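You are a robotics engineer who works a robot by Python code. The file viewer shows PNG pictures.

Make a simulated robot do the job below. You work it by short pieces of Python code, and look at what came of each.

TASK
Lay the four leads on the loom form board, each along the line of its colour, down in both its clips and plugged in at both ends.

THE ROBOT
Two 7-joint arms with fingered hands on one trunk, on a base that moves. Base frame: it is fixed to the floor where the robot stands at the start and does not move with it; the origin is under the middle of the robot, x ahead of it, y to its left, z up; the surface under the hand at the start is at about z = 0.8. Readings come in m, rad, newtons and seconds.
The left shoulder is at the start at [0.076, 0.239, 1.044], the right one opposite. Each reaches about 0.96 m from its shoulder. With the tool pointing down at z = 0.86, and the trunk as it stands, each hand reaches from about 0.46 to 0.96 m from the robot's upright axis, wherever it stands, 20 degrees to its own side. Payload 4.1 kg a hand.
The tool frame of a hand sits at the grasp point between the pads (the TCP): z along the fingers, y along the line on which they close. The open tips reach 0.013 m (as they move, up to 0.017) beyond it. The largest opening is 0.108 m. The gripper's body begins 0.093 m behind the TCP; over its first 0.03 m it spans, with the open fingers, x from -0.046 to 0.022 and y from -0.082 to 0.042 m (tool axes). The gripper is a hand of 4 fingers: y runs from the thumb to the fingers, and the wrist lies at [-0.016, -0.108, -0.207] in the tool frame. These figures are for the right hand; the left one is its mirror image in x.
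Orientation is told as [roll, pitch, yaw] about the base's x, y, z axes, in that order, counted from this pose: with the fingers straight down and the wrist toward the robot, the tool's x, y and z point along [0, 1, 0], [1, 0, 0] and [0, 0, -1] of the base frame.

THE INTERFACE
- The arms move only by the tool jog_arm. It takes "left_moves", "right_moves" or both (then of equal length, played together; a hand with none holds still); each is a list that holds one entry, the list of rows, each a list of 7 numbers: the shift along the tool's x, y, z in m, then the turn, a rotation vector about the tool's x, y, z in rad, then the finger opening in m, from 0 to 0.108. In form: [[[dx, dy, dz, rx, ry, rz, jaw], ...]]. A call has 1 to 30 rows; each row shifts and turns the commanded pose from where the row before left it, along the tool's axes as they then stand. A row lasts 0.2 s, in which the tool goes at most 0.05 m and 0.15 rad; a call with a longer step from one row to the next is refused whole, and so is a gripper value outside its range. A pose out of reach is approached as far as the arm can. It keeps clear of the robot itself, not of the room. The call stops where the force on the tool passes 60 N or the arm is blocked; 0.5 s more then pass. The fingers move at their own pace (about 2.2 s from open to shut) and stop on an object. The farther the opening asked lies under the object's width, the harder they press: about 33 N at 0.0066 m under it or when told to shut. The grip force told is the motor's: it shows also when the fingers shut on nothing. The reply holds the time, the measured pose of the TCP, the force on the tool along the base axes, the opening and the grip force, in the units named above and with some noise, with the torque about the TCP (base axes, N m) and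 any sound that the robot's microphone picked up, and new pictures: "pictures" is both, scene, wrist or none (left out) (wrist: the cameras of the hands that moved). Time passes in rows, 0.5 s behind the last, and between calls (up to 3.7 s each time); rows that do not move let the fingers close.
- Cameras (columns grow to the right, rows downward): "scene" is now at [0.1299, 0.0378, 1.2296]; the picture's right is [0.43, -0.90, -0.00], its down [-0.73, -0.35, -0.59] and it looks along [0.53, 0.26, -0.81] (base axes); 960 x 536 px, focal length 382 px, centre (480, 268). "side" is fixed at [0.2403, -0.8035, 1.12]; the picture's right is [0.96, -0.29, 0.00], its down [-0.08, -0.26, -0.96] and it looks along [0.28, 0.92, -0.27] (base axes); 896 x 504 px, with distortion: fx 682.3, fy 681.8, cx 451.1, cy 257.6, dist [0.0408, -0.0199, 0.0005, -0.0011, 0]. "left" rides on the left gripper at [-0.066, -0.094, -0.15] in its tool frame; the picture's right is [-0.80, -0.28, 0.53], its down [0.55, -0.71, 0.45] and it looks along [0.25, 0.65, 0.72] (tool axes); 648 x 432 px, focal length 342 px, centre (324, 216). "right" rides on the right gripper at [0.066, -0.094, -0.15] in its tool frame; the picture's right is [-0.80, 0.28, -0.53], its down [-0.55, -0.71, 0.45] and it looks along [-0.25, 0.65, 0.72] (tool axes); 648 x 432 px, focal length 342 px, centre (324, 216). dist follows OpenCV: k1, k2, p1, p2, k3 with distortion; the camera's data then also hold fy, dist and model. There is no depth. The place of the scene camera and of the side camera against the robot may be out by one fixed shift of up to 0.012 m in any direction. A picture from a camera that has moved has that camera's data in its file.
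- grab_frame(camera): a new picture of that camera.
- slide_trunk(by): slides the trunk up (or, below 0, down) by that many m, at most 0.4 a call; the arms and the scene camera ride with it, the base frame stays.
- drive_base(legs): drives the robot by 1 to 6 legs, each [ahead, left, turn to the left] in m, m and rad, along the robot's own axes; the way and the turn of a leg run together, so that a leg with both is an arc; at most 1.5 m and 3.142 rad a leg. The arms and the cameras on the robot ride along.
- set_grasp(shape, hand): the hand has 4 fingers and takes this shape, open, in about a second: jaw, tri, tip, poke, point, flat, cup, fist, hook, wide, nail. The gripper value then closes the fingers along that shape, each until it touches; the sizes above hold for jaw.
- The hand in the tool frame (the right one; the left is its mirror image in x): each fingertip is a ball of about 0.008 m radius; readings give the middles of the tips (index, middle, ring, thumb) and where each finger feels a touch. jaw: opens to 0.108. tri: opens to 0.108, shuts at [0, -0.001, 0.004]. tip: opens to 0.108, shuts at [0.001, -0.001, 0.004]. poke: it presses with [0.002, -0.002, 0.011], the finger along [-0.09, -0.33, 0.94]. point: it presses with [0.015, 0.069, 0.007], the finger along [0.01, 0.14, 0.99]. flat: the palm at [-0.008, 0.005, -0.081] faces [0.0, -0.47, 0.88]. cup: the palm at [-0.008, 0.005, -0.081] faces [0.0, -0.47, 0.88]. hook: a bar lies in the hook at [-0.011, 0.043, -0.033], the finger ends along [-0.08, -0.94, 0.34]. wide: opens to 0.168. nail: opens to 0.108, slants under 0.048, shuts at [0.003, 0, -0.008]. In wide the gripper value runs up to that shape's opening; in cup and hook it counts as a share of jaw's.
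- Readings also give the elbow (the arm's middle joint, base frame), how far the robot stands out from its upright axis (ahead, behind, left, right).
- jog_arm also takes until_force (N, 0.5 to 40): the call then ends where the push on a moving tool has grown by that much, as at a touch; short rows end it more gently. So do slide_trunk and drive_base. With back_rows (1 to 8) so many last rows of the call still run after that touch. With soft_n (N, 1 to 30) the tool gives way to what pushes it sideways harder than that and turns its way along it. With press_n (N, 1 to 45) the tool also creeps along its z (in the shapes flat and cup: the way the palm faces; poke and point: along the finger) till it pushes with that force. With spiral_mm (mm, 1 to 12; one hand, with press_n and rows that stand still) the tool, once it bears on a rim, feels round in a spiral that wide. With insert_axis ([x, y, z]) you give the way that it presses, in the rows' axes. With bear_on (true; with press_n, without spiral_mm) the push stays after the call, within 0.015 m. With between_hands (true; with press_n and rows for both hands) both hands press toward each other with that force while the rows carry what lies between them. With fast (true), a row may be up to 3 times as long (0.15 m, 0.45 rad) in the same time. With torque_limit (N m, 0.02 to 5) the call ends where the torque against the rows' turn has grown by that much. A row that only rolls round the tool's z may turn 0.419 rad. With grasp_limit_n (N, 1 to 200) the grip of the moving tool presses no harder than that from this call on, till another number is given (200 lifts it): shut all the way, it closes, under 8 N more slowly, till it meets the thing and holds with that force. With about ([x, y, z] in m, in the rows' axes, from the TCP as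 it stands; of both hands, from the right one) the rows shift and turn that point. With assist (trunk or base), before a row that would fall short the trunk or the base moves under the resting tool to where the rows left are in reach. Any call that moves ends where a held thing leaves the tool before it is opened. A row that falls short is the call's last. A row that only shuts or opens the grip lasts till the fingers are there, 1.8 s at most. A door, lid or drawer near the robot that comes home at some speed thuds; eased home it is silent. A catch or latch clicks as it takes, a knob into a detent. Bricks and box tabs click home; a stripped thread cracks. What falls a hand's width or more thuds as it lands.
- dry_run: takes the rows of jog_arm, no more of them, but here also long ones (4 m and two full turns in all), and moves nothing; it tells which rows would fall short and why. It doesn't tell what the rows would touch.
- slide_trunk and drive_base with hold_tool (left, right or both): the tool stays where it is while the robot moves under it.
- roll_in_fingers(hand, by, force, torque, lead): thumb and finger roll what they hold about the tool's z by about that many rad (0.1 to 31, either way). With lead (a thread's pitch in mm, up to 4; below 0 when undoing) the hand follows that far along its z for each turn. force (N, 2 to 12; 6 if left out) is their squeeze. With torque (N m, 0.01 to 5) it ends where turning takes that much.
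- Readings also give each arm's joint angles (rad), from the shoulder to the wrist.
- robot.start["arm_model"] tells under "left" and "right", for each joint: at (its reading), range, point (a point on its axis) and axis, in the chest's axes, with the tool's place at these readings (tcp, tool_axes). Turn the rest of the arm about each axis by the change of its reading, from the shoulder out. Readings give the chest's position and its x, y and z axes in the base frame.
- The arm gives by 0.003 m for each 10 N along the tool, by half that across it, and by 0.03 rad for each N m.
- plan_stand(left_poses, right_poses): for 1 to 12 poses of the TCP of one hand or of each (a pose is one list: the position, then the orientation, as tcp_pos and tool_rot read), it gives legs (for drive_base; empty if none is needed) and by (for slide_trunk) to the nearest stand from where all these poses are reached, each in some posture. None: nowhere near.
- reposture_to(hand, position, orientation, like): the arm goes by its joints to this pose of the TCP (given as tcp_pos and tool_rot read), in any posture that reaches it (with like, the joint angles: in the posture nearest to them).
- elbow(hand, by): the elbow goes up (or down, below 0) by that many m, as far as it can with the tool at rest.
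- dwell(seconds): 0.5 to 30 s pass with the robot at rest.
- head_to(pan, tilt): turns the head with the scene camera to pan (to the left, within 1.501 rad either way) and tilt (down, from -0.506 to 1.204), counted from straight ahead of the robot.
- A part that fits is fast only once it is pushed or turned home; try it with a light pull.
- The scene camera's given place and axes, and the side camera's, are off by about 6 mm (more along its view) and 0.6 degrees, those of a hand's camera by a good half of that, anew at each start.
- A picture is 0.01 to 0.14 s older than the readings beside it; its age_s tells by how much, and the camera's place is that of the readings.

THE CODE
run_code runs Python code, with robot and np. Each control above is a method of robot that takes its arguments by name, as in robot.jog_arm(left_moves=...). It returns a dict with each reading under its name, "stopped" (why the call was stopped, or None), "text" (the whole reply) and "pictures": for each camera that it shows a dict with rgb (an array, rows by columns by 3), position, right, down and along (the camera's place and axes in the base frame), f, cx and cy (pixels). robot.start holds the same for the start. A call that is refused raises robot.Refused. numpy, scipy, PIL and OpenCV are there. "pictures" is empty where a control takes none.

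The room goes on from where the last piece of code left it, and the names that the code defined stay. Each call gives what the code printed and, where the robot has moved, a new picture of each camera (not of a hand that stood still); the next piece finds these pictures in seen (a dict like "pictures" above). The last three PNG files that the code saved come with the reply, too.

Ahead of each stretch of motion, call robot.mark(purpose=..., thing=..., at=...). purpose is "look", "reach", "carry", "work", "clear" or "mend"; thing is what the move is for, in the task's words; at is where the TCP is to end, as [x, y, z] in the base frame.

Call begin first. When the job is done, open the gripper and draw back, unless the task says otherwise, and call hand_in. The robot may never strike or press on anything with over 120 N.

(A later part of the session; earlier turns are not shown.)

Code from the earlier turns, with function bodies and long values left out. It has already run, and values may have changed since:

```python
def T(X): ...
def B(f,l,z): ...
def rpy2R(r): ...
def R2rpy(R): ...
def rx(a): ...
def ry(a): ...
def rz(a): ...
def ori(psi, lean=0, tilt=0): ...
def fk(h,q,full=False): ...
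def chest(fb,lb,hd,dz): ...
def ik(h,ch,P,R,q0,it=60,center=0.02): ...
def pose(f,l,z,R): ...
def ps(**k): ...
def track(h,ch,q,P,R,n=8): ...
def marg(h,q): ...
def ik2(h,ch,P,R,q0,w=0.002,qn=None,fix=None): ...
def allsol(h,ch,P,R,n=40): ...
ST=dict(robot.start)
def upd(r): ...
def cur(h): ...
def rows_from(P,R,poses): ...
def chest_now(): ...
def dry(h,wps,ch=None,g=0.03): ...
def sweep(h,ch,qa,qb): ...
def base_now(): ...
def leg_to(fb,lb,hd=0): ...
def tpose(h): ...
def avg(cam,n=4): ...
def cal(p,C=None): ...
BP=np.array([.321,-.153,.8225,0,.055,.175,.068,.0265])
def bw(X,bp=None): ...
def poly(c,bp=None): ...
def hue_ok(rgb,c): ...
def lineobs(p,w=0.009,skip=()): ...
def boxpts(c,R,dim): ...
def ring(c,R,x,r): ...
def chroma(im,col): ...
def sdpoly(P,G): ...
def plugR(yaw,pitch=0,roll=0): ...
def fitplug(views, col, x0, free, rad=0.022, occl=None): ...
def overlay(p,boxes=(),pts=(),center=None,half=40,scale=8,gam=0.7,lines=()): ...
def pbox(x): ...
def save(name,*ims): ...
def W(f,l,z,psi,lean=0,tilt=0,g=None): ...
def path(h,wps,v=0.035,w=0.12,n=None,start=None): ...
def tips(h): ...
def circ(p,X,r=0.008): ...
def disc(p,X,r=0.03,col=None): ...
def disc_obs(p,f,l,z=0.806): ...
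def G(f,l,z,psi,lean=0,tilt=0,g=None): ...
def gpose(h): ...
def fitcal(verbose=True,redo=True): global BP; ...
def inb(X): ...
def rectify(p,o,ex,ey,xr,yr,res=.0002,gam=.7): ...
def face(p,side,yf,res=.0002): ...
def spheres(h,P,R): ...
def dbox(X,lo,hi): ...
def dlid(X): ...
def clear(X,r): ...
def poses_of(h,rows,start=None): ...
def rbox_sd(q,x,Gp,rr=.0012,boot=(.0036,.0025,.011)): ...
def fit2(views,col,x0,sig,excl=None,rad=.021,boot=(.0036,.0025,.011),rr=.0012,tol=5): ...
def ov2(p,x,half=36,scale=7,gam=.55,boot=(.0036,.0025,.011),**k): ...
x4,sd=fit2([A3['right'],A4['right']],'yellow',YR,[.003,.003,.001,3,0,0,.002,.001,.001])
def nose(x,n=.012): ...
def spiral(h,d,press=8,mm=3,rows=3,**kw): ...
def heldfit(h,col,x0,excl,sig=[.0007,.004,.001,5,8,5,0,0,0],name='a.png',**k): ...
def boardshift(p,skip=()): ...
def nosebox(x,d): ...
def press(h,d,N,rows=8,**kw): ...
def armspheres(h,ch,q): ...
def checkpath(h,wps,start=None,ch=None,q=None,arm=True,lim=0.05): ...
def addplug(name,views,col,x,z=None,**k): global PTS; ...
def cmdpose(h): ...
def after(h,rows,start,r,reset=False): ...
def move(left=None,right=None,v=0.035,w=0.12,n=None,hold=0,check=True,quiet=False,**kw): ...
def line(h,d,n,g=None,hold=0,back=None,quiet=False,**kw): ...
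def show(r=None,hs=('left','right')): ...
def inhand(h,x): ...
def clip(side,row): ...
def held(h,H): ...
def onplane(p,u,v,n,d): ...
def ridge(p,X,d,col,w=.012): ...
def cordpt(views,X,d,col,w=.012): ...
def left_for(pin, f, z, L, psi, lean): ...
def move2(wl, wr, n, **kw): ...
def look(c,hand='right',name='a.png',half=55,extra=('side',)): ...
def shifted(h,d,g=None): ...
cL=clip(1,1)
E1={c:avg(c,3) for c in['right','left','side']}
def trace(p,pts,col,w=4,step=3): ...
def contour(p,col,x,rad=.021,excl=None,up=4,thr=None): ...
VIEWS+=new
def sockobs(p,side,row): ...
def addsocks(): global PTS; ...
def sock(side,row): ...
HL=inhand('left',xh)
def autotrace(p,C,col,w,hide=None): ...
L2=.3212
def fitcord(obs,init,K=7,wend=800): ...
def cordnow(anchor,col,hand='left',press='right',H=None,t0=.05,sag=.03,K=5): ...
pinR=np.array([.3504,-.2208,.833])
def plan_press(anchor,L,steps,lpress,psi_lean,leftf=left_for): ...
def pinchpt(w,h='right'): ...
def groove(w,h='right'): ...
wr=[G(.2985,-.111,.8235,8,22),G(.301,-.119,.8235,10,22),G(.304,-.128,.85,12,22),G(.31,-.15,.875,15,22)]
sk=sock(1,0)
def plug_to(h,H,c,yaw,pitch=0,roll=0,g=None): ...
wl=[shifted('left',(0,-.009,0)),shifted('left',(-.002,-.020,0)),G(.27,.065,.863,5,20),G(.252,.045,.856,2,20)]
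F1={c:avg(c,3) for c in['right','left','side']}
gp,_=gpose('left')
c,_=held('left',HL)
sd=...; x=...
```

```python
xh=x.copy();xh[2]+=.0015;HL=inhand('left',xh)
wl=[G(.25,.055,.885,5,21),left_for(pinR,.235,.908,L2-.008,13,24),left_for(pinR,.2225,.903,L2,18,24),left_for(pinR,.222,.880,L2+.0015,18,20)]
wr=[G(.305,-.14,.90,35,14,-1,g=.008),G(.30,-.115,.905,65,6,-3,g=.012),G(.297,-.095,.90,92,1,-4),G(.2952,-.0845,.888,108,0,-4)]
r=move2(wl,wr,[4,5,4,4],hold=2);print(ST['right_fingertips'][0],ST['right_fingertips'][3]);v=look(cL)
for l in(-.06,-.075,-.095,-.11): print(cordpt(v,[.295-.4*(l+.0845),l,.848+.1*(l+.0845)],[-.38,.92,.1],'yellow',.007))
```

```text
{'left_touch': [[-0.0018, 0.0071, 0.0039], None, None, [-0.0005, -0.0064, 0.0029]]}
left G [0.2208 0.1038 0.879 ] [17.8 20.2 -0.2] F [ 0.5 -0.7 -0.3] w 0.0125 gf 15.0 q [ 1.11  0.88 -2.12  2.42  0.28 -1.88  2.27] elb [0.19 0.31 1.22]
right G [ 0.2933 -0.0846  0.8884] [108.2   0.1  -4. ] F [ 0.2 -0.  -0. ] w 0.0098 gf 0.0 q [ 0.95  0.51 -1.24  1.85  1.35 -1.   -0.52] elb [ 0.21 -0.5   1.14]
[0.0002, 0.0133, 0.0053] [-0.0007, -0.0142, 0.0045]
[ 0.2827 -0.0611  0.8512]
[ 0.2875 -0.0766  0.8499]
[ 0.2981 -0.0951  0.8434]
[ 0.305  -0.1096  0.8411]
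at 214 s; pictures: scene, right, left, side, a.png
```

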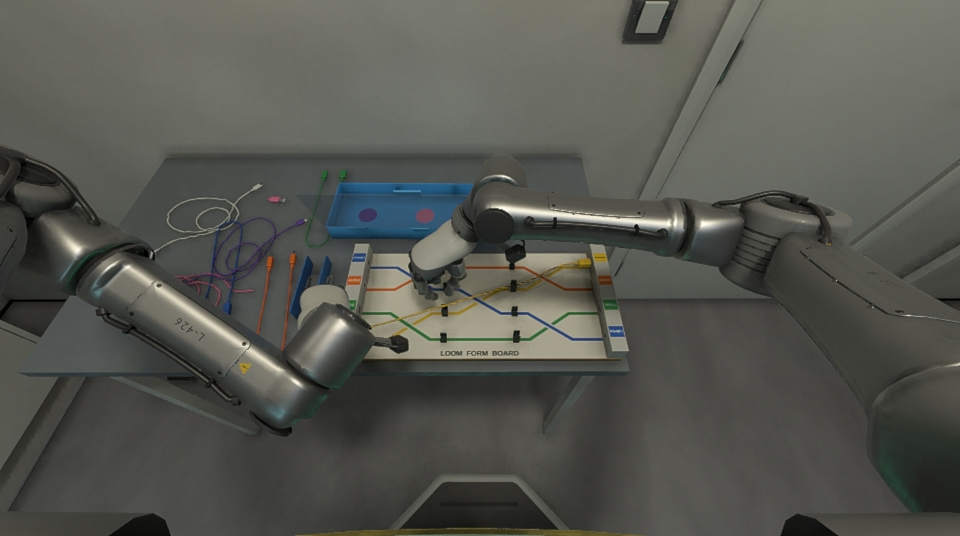

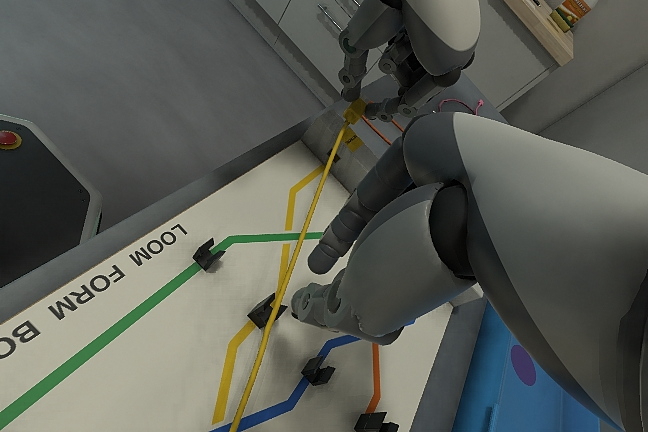

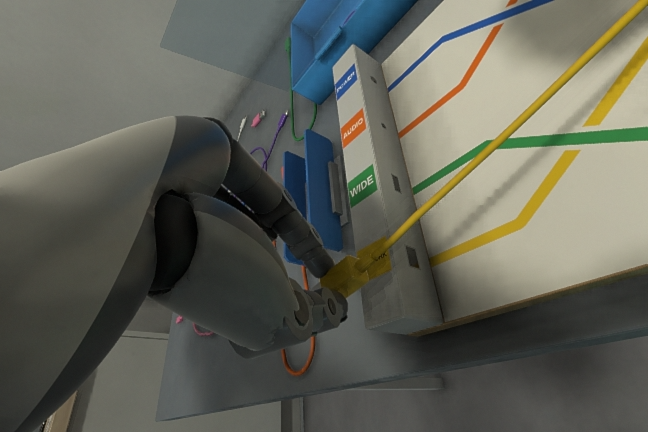

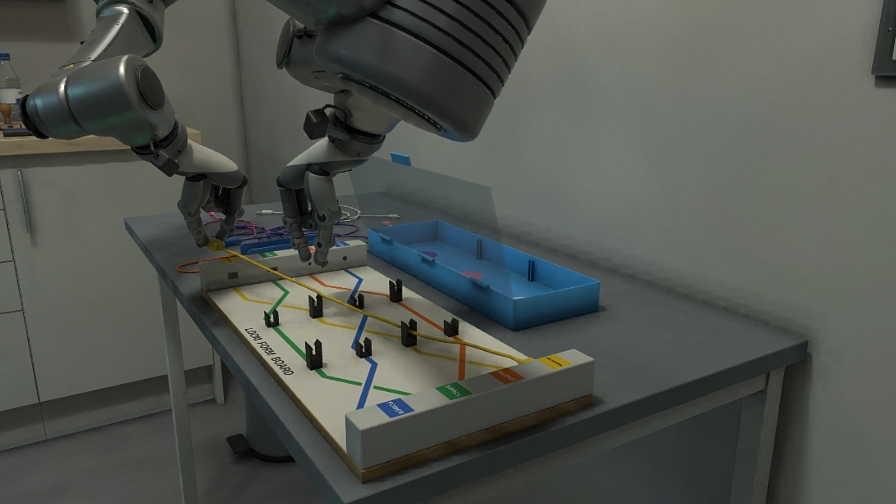

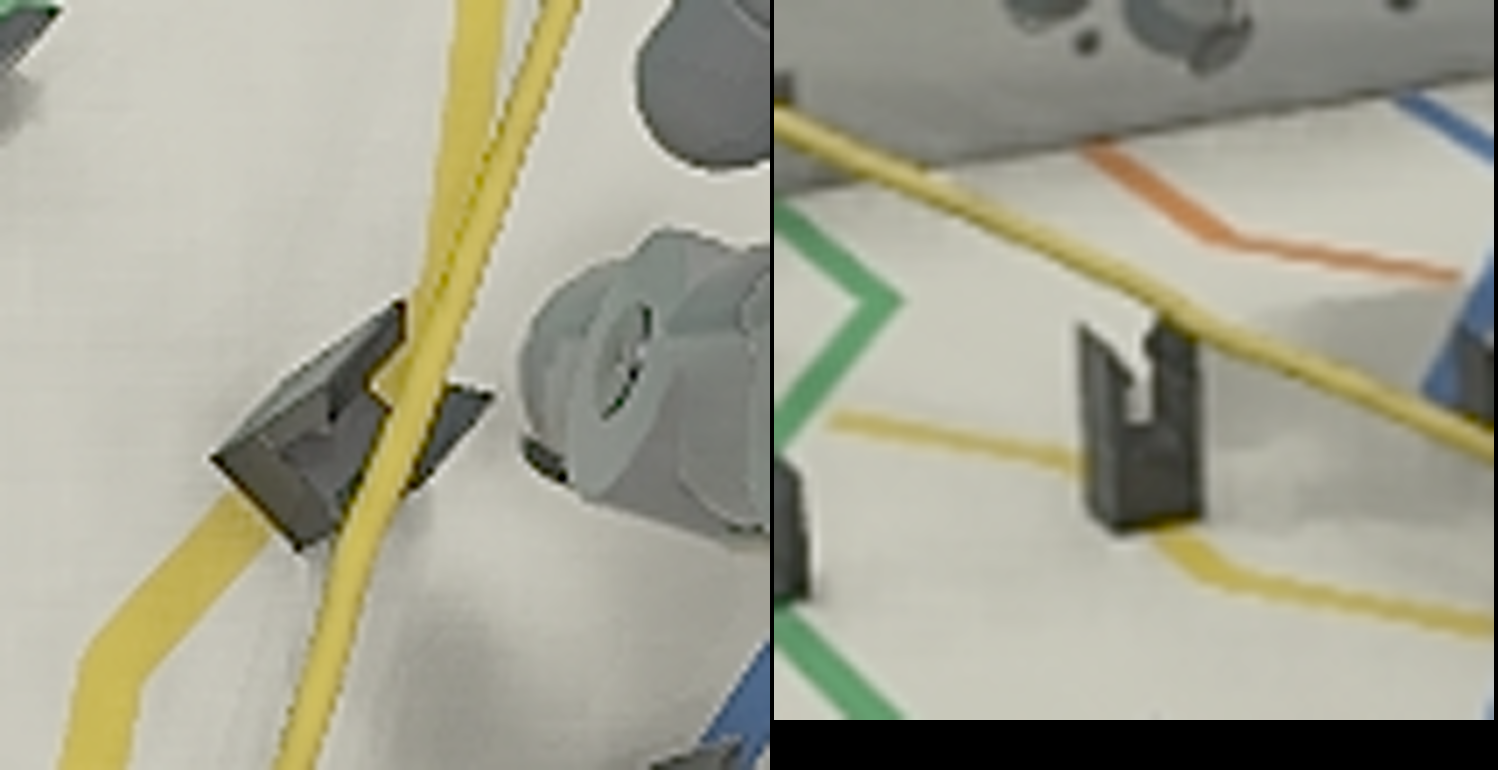

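```python
r=move2([left_for(pinR,.227,.876,L2+.0015,18,20),left_for(pinR,.227,.866,L2+.0015,18,19)],[G(.2952,-.0845,.872,108,0,-4,g=.0155),G(.2952,-.0845,.854,108,0,-4)],[3,4],hold=2)
print(ST['right_fingertips'][0],ST['right_fingertips'][3],T(tips('right')[[0,3]]));v=look(cL)
for l in(-.05,-.06,-.075,-.095,-.11): print(cordpt(v,[.295-.4*(l+.0845),l,.842+.1*(l+.0845)],[-.38,.92,.1],'yellow',.007))
```

```text
{'left_touch': [[-0.0024, 0.0071, 0.0038], None, None, [-0.0006, -0.0073, 0.0036]]}
left G [0.2282 0.1072 0.866 ] [17.8 18.9  0.3] F [ 0.6 -0.7 -0.1] w 0.0118 gf 14.8 q [ 1.09  0.89 -2.12  2.38  0.24 -1.83  2.27] elb [0.19 0.32 1.22]
right G [ 0.2963 -0.0854  0.8535] [108.2   0.1  -4. ] F [-0.   0.1  0.3] w 0.0129 gf 0.1 q [ 0.92  0.48 -1.26  1.78  1.34 -0.97 -0.58] elb [ 0.2  -0.5   1.12]
[0.0013, 0.0151, 0.0054] [-0.0003, -0.0166, 0.0041] [[ 0.2903 -0.0714  0.8521]
 [ 0.3017 -0.101   0.8534]]
[ 0.2816 -0.05    0.8466]
[ 0.2771 -0.0641  0.8512]
[ 0.2924 -0.0746  0.8441]
None
[ 0.3084 -0.1086  0.8384]
at 220 s; pictures: scene, right, left, side, a.png
```

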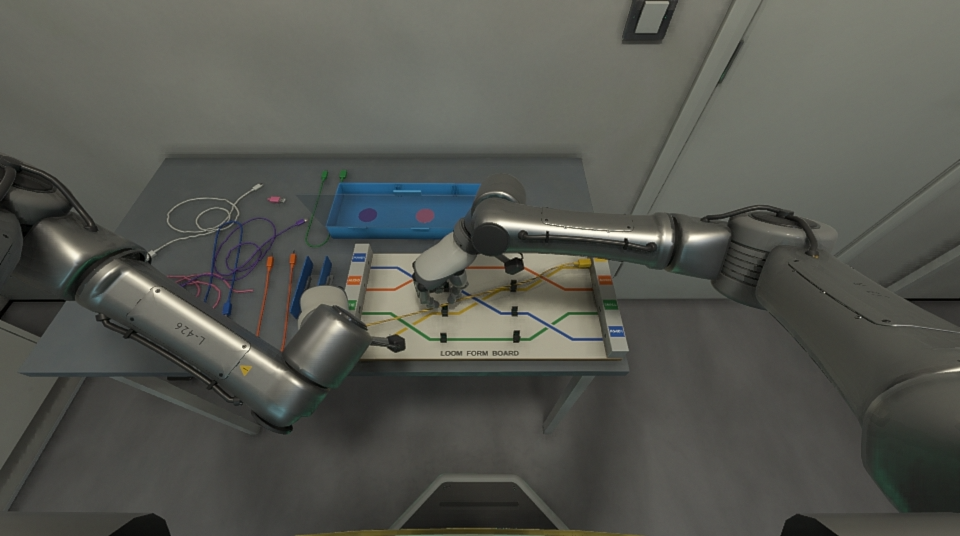

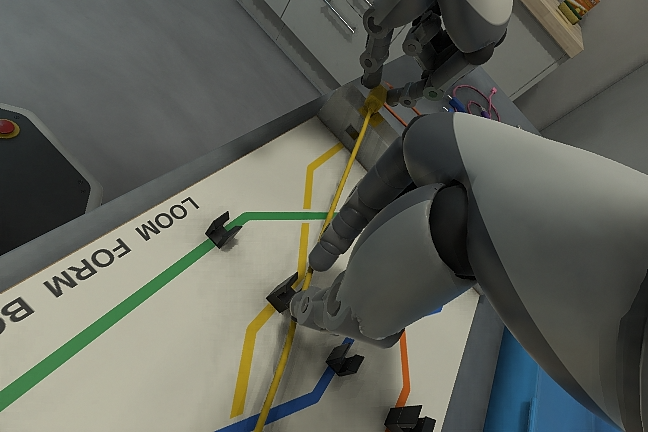

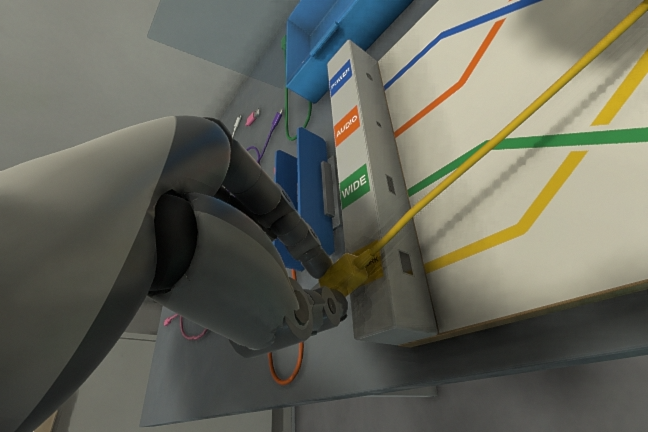

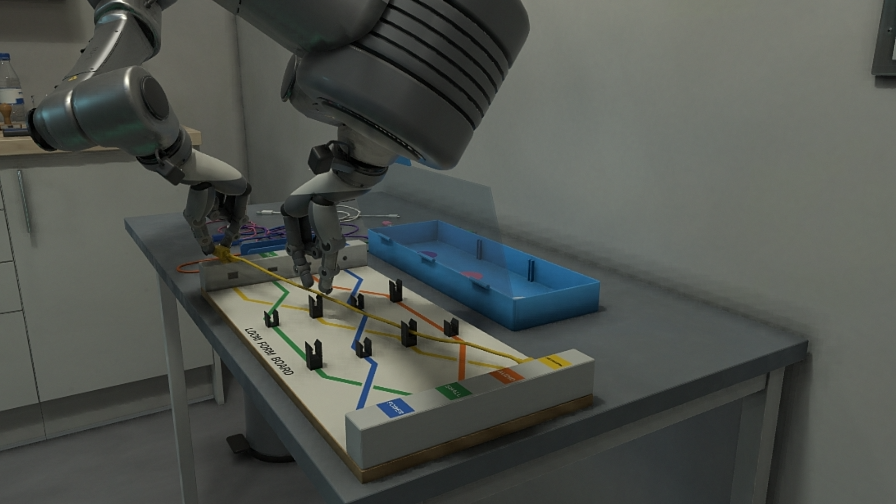

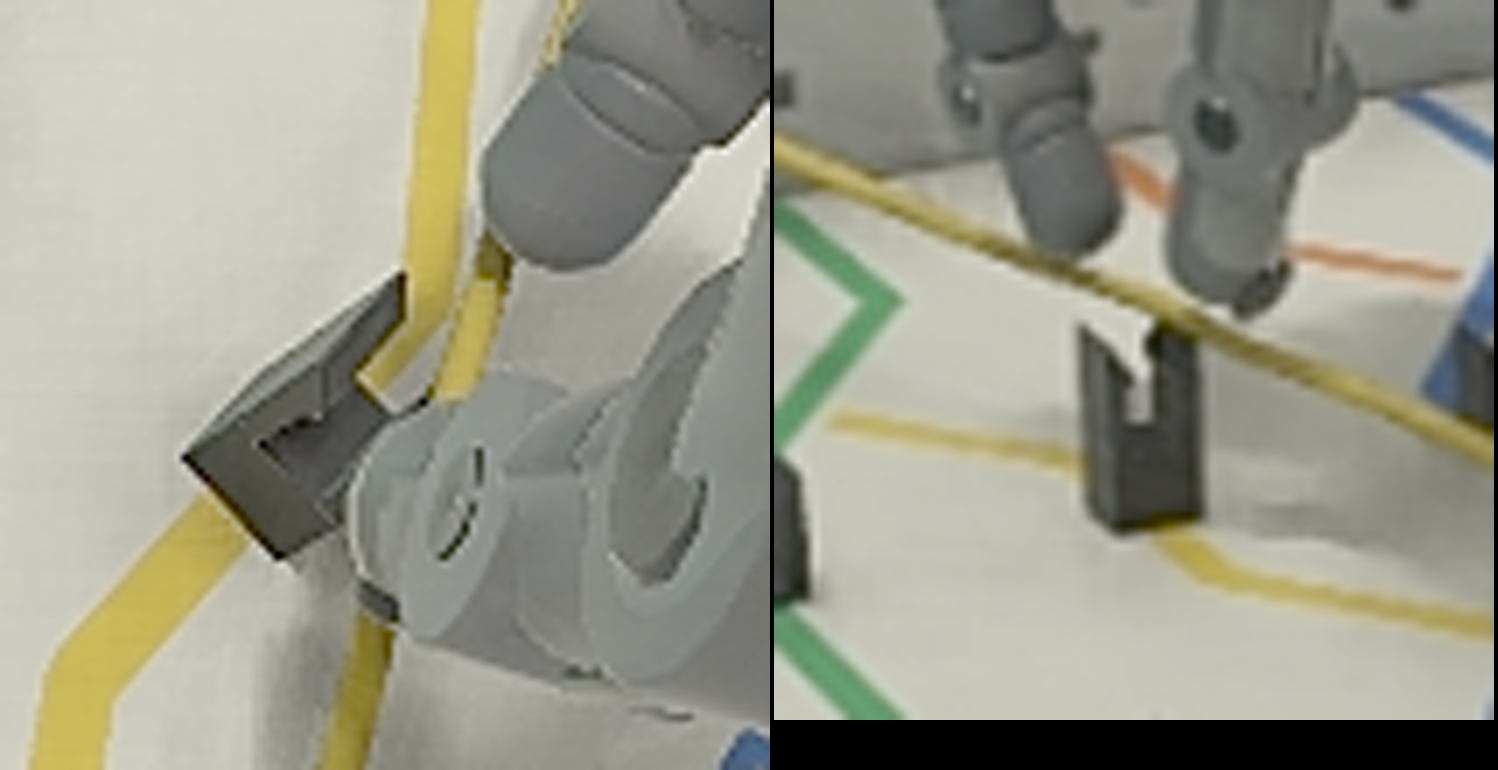

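```python
r=move2([left_for(pinR,.2225,.866,L2+.0015,18,19),left_for(pinR,.2225,.864,L2+.001,18,19)],[G(.295,-.084,.854,108,0,-4),G(.295,-.084,.8445,108,0,-4)],[3,4],hold=2)
print(T(tips('right')[[0,3]]));v=look(cL)
```

```text
{'left_touch': [[-0.0008, 0.0083, 0.005], None, None, [-0.0002, -0.0068, 0.0028]]}
left G [0.2233 0.1048 0.8638] [17.8 18.9  0.3] F [ 0.7 -1.5 -0.5] w 0.0118 gf 19.6 q [ 1.08  0.88 -2.13  2.38  0.23 -1.84  2.28] elb [0.18 0.31 1.22]
right G [ 0.2968 -0.0846  0.8432] [108.2   0.2  -4. ] F [-0.6 -0.   1.4] w 0.0134 gf 0.0 q [ 0.91  0.48 -1.27  1.76  1.33 -0.96 -0.6 ] elb [ 0.2  -0.49  1.11]
[[ 0.2909 -0.0706  0.8418]
 [ 0.3012 -0.0991  0.8438]]
at 222 s; pictures: scene, right, left, side, a.png
```

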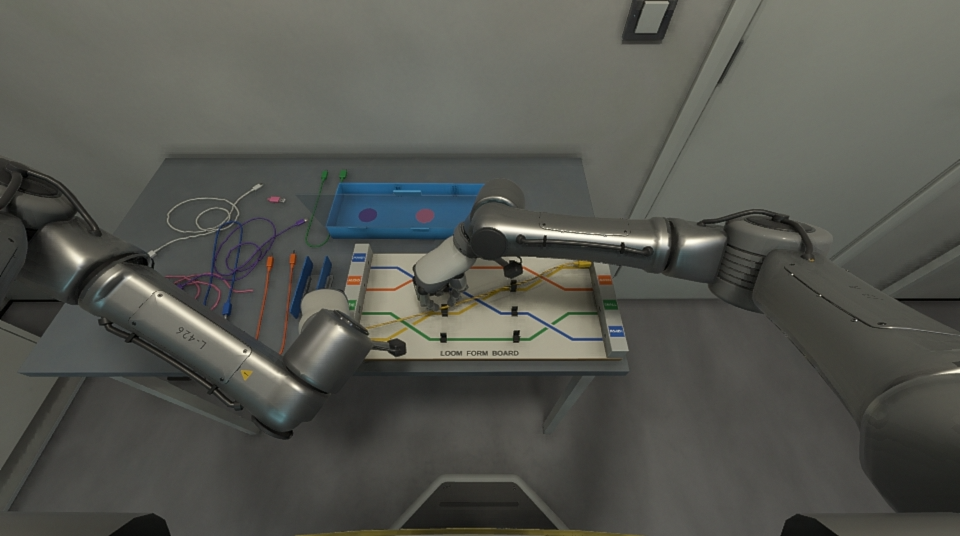

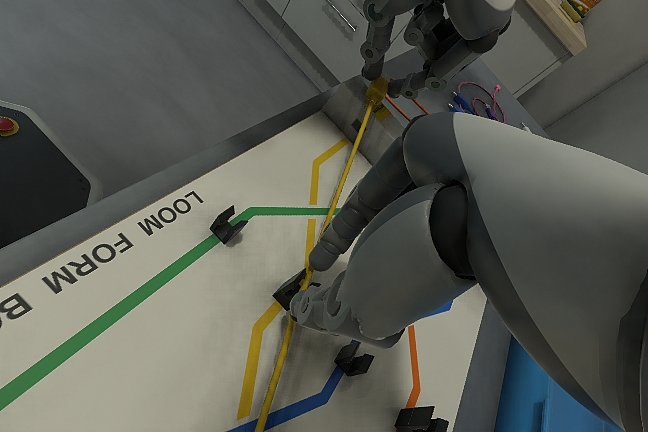

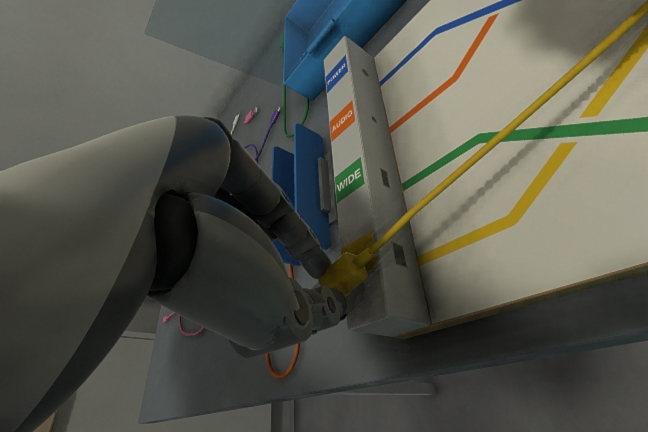

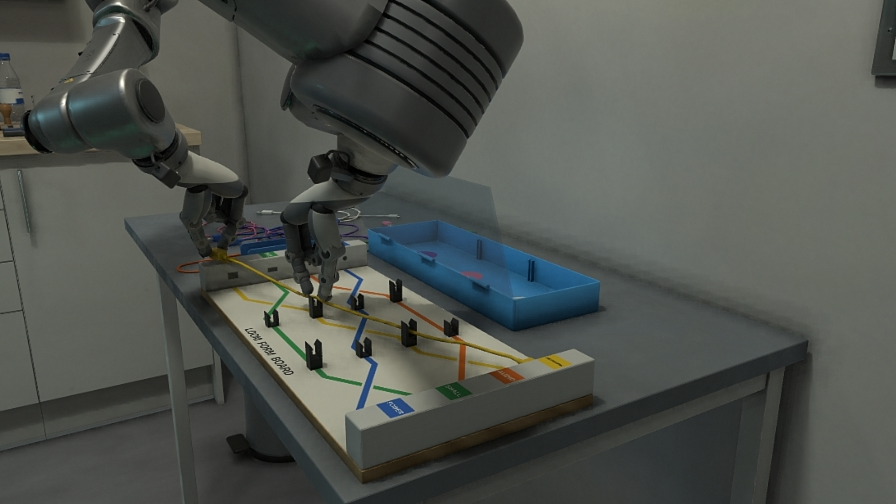

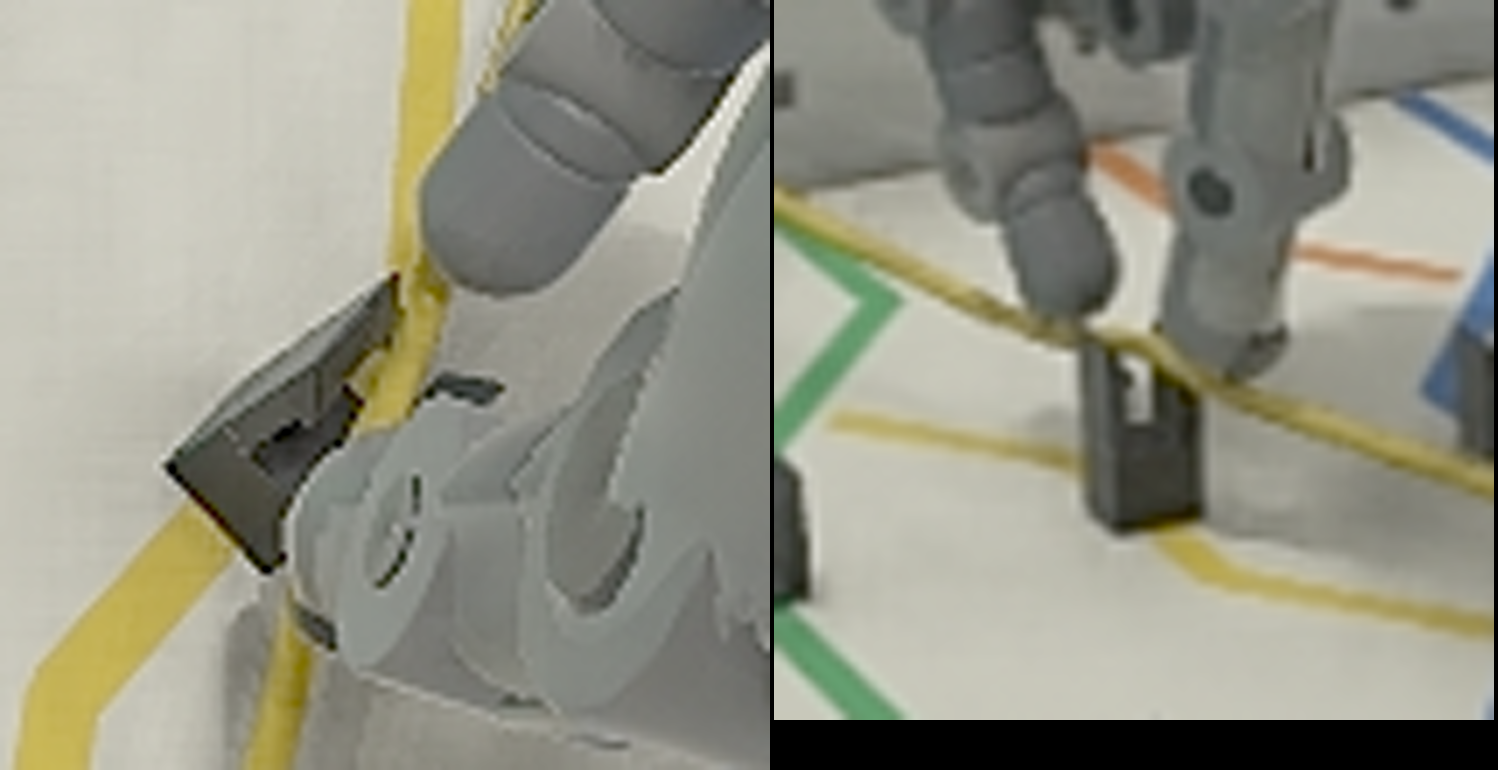

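```python
r=move2([shifted('left',(.003,-.002,0)),shifted('left',(.008,-.002,0))],[G(.2945,-.0843,.837,106,0,-4),G(.2945,-.0843,.8295,103,0,-4)],[4,4],hold=1)
print(T(tips('right')[[0,3]]));v=look(cL)
```

```text
{'left_touch': [[-0.0012, 0.0075, 0.0036], None, None, [0.0002, -0.0064, 0.0029]], 'right_touch': [[0.0025, 0.0054, 0.003], None, None, [-0.0018, -0.0071, 0.0032]]}
left G [0.2327 0.1023 0.8644] [17.8 18.9  0.3] F [-0.4 -0.1 -0.9] w 0.0126 gf 14.6 q [ 1.09  0.87 -2.12  2.36  0.25 -1.82  2.28] elb [0.19 0.31 1.22]
right G [ 0.2943 -0.0847  0.832 ] [103.   -0.5  -4.1] F [-0.5 -2.6  6.3] w 0.0135 gf 0.2 q [ 0.86  0.48 -1.28  1.78  1.22 -0.92 -0.49] elb [ 0.19 -0.5   1.1 ]
[[ 0.2906 -0.0733  0.8327]
 [ 0.2977 -0.0985  0.8333]]
at 224 s; pictures: scene, right, left, side, a.png
```

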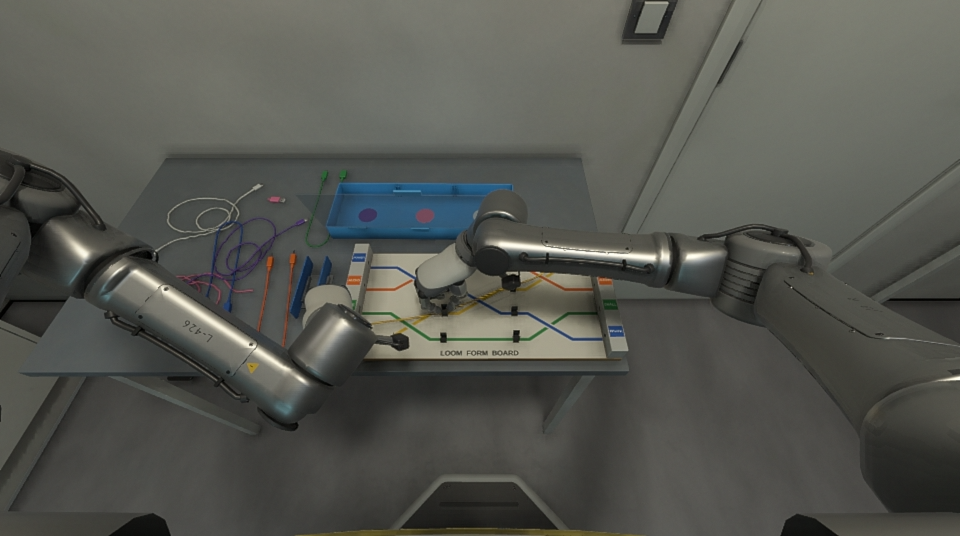

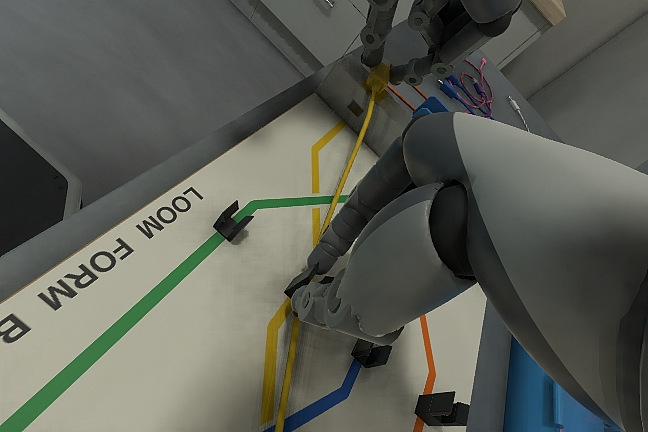

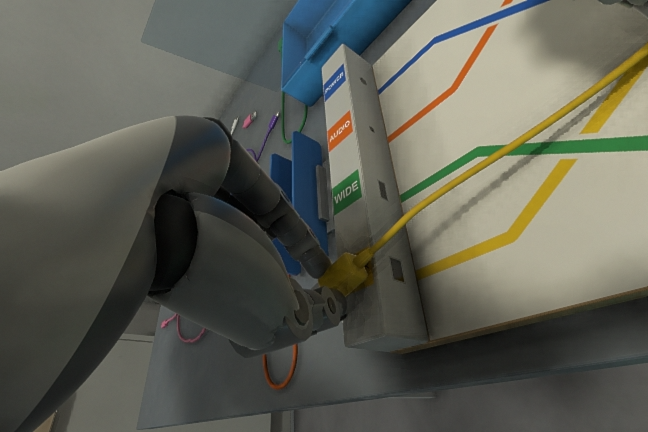

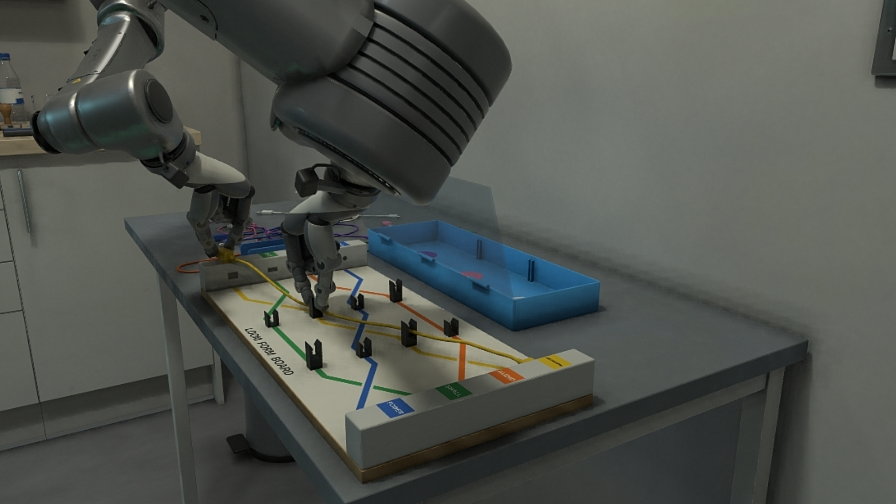

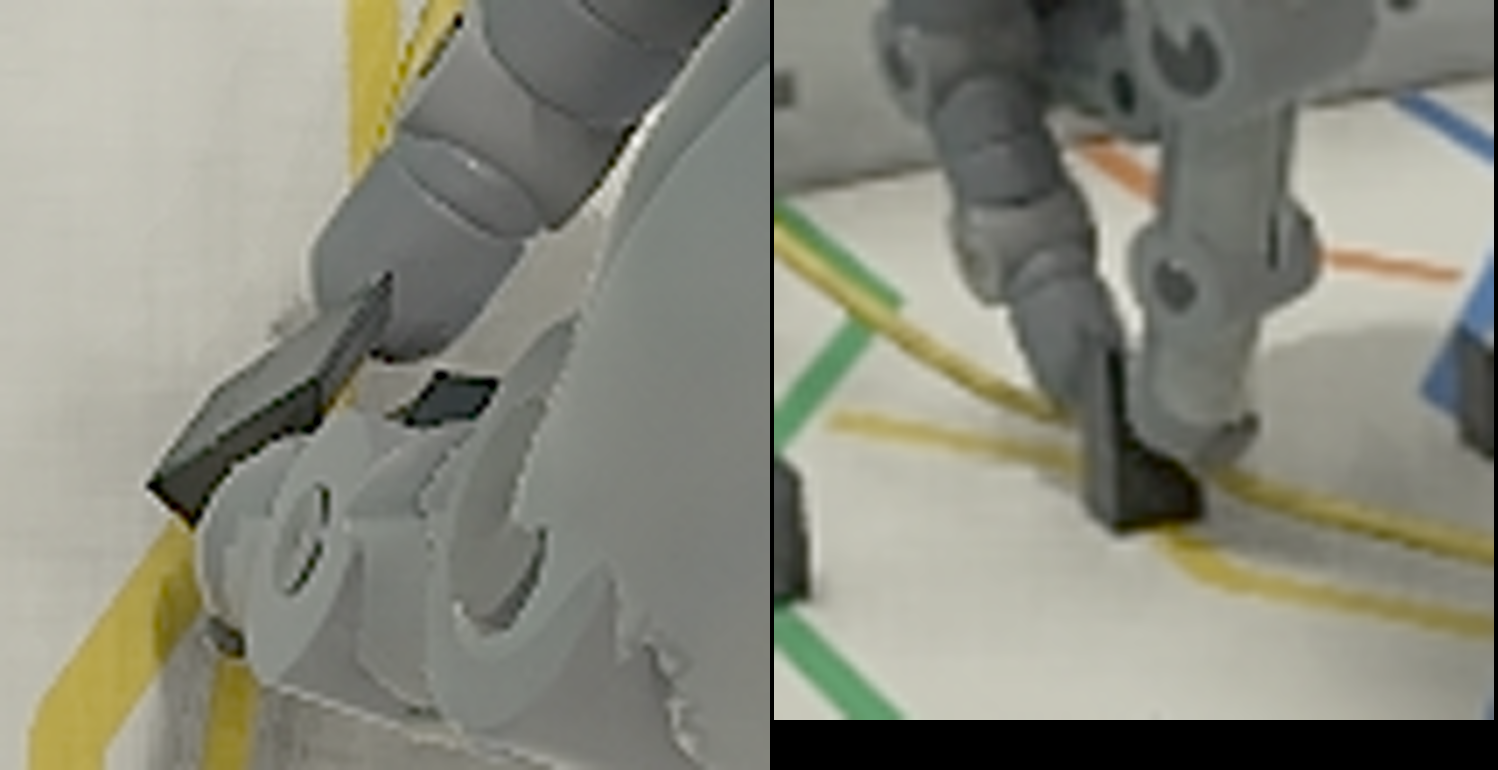

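```python
r=move(right=[G(.2945,-.0843,.842,103,0,-4,g=.02),G(.299,-.092,.878,103,0,-4)],v=.015,hold=1);v=look(cL)
```

```text
{'left_touch': [[-0.0014, 0.008, 0.0034], None, None, [0.0, -0.0071, 0.0034]]}
right G [ 0.2995 -0.0924  0.8768] [103.1  -0.3  -4.1] F [ 0.2 -0.7 -0.2] w 0.0184 gf 0.2 q [ 0.91  0.53 -1.24  1.87  1.26 -0.97 -0.44] elb [ 0.2  -0.51  1.12]
at 226 s; pictures: scene, right, side, a.png
```

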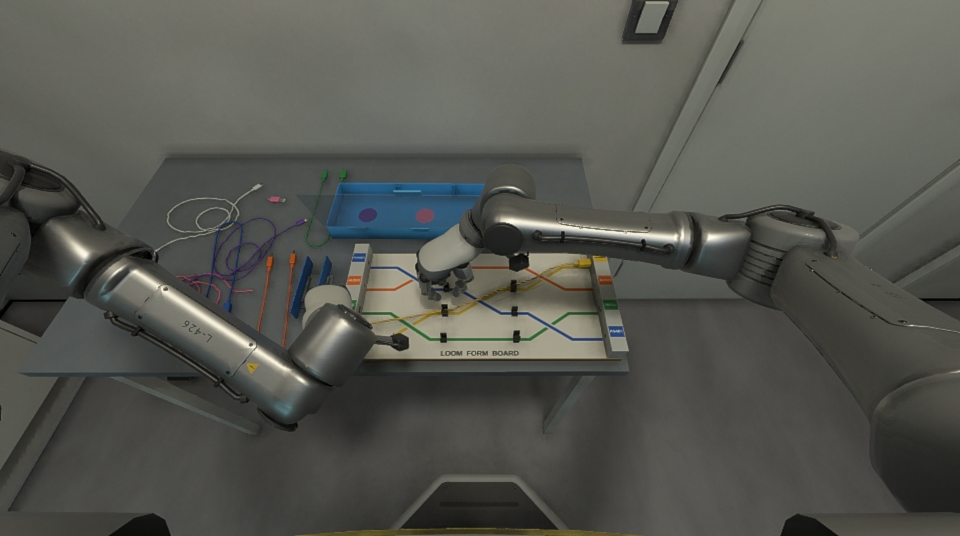

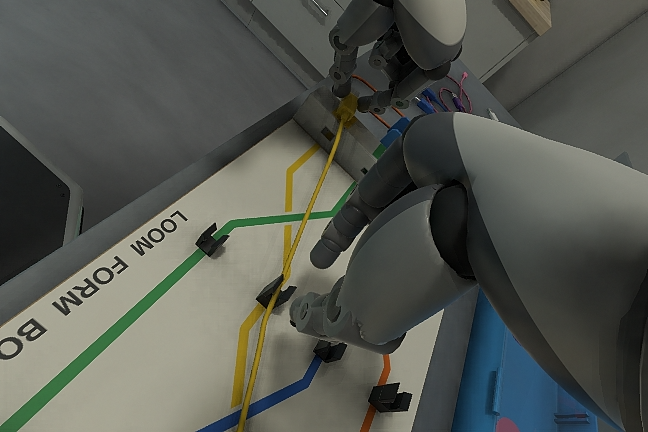

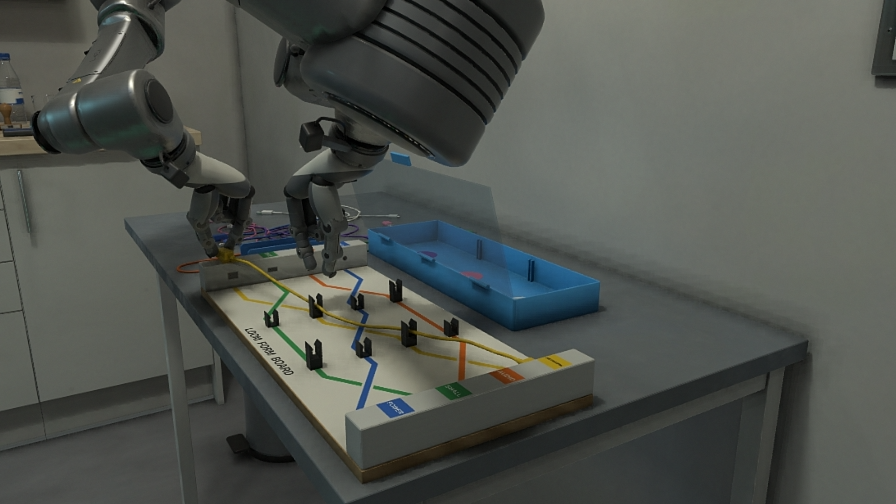

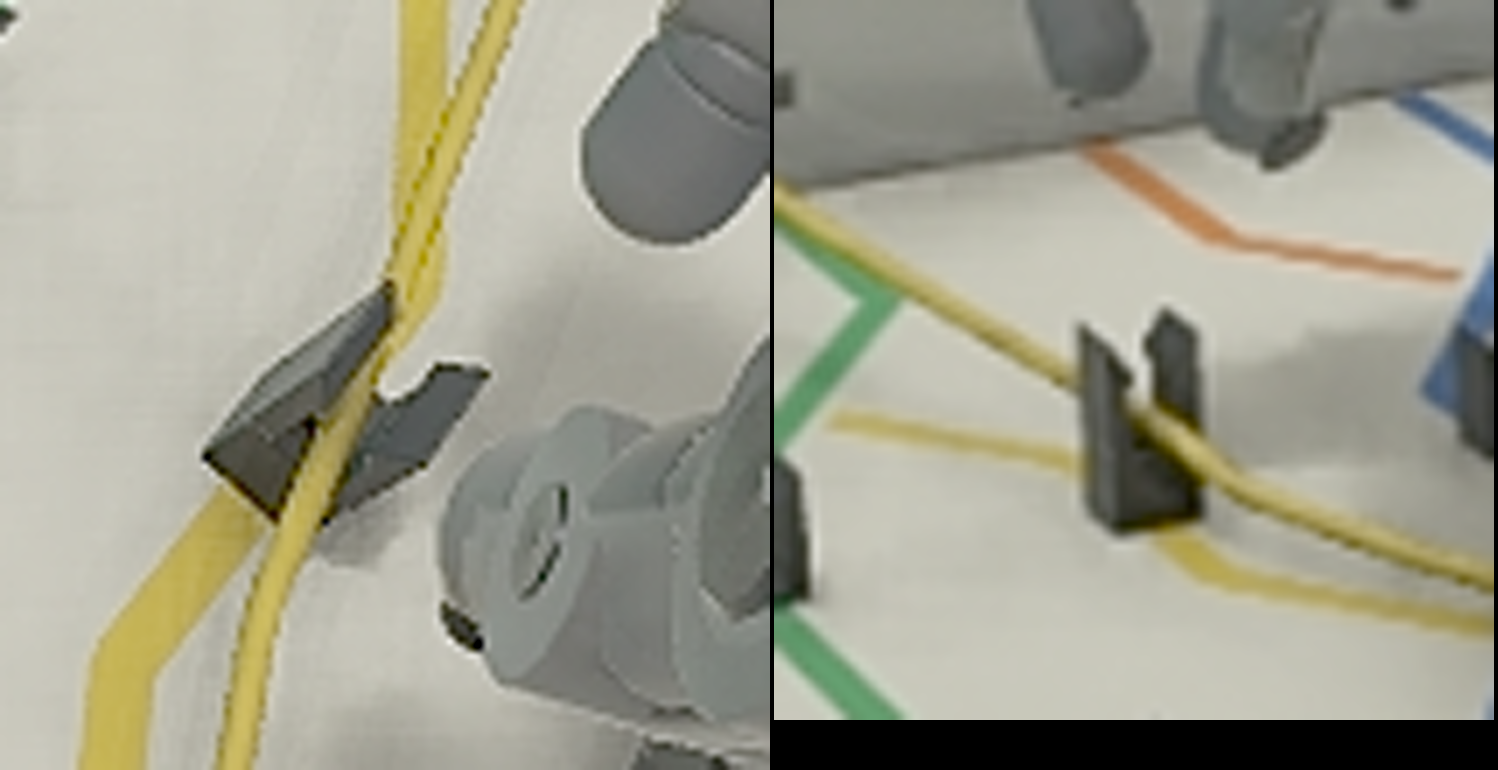

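```python
robot.mark(purpose="carry",thing="yellow lead's plug to the left NETWORK socket",at=[float(x) for x in B(.2396,.055,.84)])
sk=sock(1,0)
r=move(left=[plug_to('left',HL,[.238,.062,.859],95),plug_to('left',HL,[.2396,.049,.853],90),plug_to('left',HL,[.2396,.047,.8305],90)],v=.015,hold=2)
F2={c:avg(c,3) for c in['right','left','side']}
for v_ in VIEWS: v_['keep']=True
F2['right']['skip']=('yellow',);F2['left']['skip']=('yellow',);VIEWS+=[F2['right'],F2['left']];addsocks();LM=fitcal(False);sk=sock(1,0);print(sk,BP[:4])
gp,_=gpose('left');c,_=held('left',HL);x=np.array([*c,90,0,0,*x4[6:9]]);F2['left']['excl']=E1['left']['excl']
for tol in(5,2.5): x,sd=fit2([F2['left'],F2['right'],F2['side']],'yellow',x,[.002,.003,.002,6,10,10,0,0,0],tol=tol)
print(x[:6],sd[:6],x[:3]-gp,'nose',nose(x));save('b.png',ov2(F2['left'],x),ov2(F2['right'],x,half=28,scale=11,pts=[B(*sk)]),ov2(F2['side'],x,half=21,scale=12,pts=[B(*sk)]))
```

```text
{'left_touch': [[-0.0005, 0.0076, 0.0041], None, None, [-0.0004, -0.0071, 0.0028]]}
left G [0.2375 0.0524 0.8385] [ 2.2 16.8  0.9] F [ 0.   0.3 -0.3] w 0.0131 gf 14.7 q [ 1.11  0.78 -2.21  2.29  0.06 -1.7   2.18] elb [0.2  0.28 1.2 ]
[0.2394 0.0785 0.8301] [ 0.3226 -0.1531  0.8122  0.0027]
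[ 0.2381  0.0447  0.8312 91.735  -1.4772 -2.0849] [0.0002 0.0002 0.0002 0.7693 0.9065 1.9482] [ 0.0006 -0.0077 -0.0073] nose [0.2374 0.0691 0.8306]
at 229 s; pictures: scene, left, side, b.png
```

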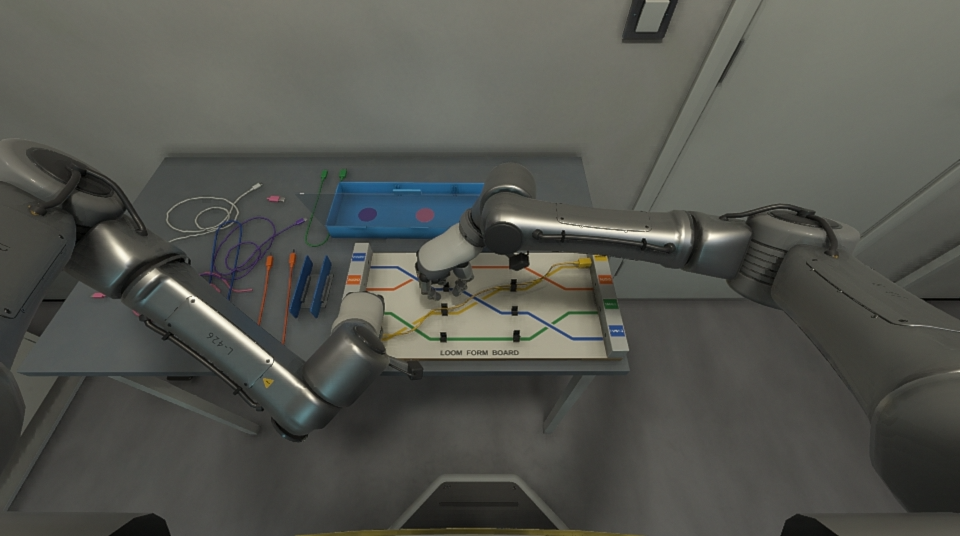

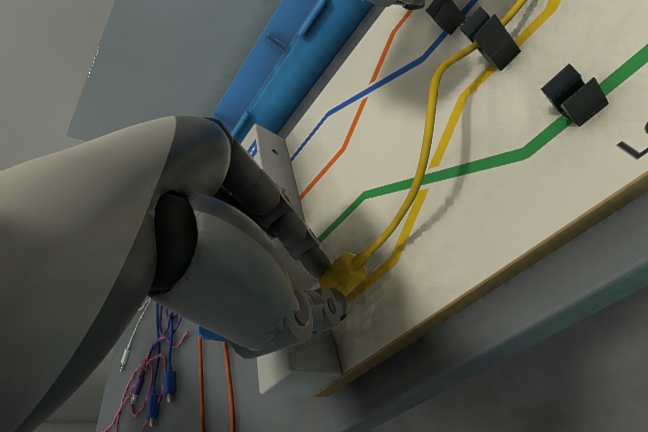

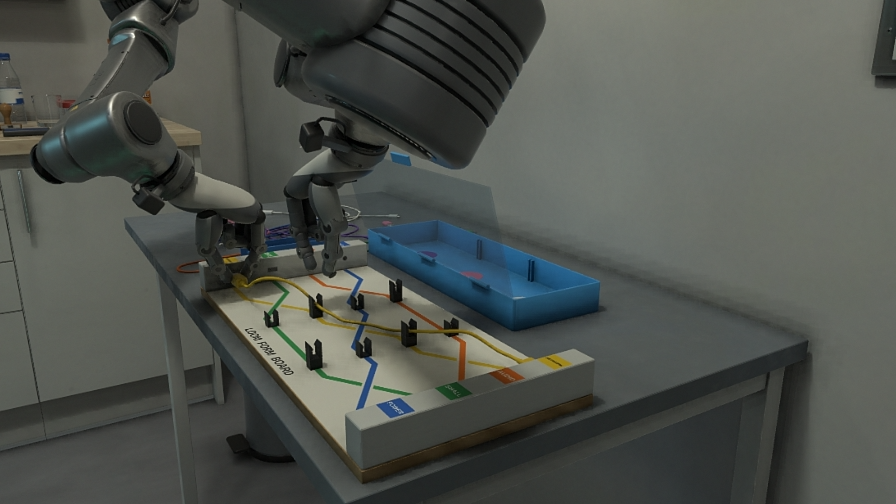

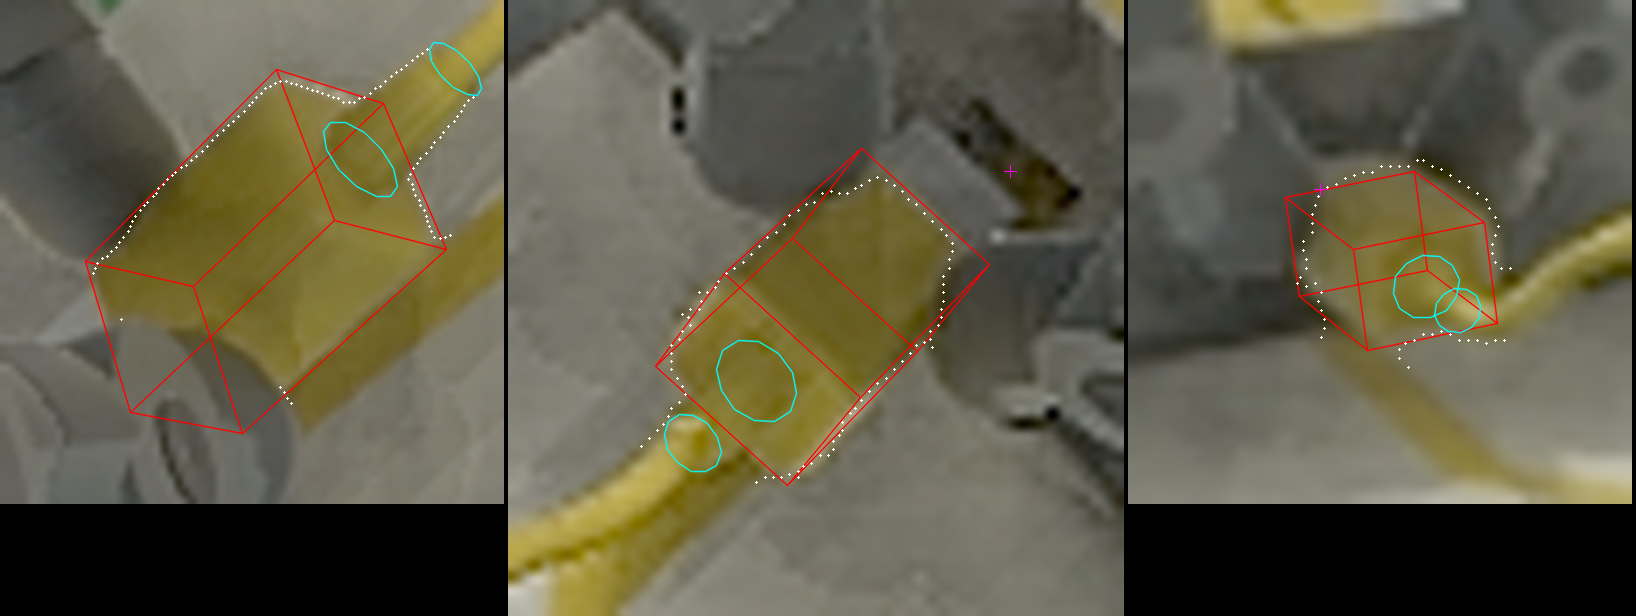

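```python
pr=avg('right',3);pl=avg('left',3);ps=avg('side',3);pc=avg('scene',3)
S=sock(1,0);print(S,tips('left'),gpose('left'))
save('a.png',ov2(pr,x,half=55,scale=7,pts=[B(*S)]),ov2(pl,x,half=55,scale=7,pts=[B(*S)]))
save('b.png',pc['rgb'])
save('c.png',ps['rgb'])
```

```text
[0.2394 0.0785 0.8301] [[0.2282 0.1161 0.8392]
 [0.211  0.1    0.906 ]
 [0.2039 0.1139 0.9168]
 [0.203  0.1085 0.8395]] (array([0.2375, 0.0524, 0.8385]), array([ 2.2304, 16.7875,  0.9265]))
at 229 s; pictures: a.png, b.png, c.png
```

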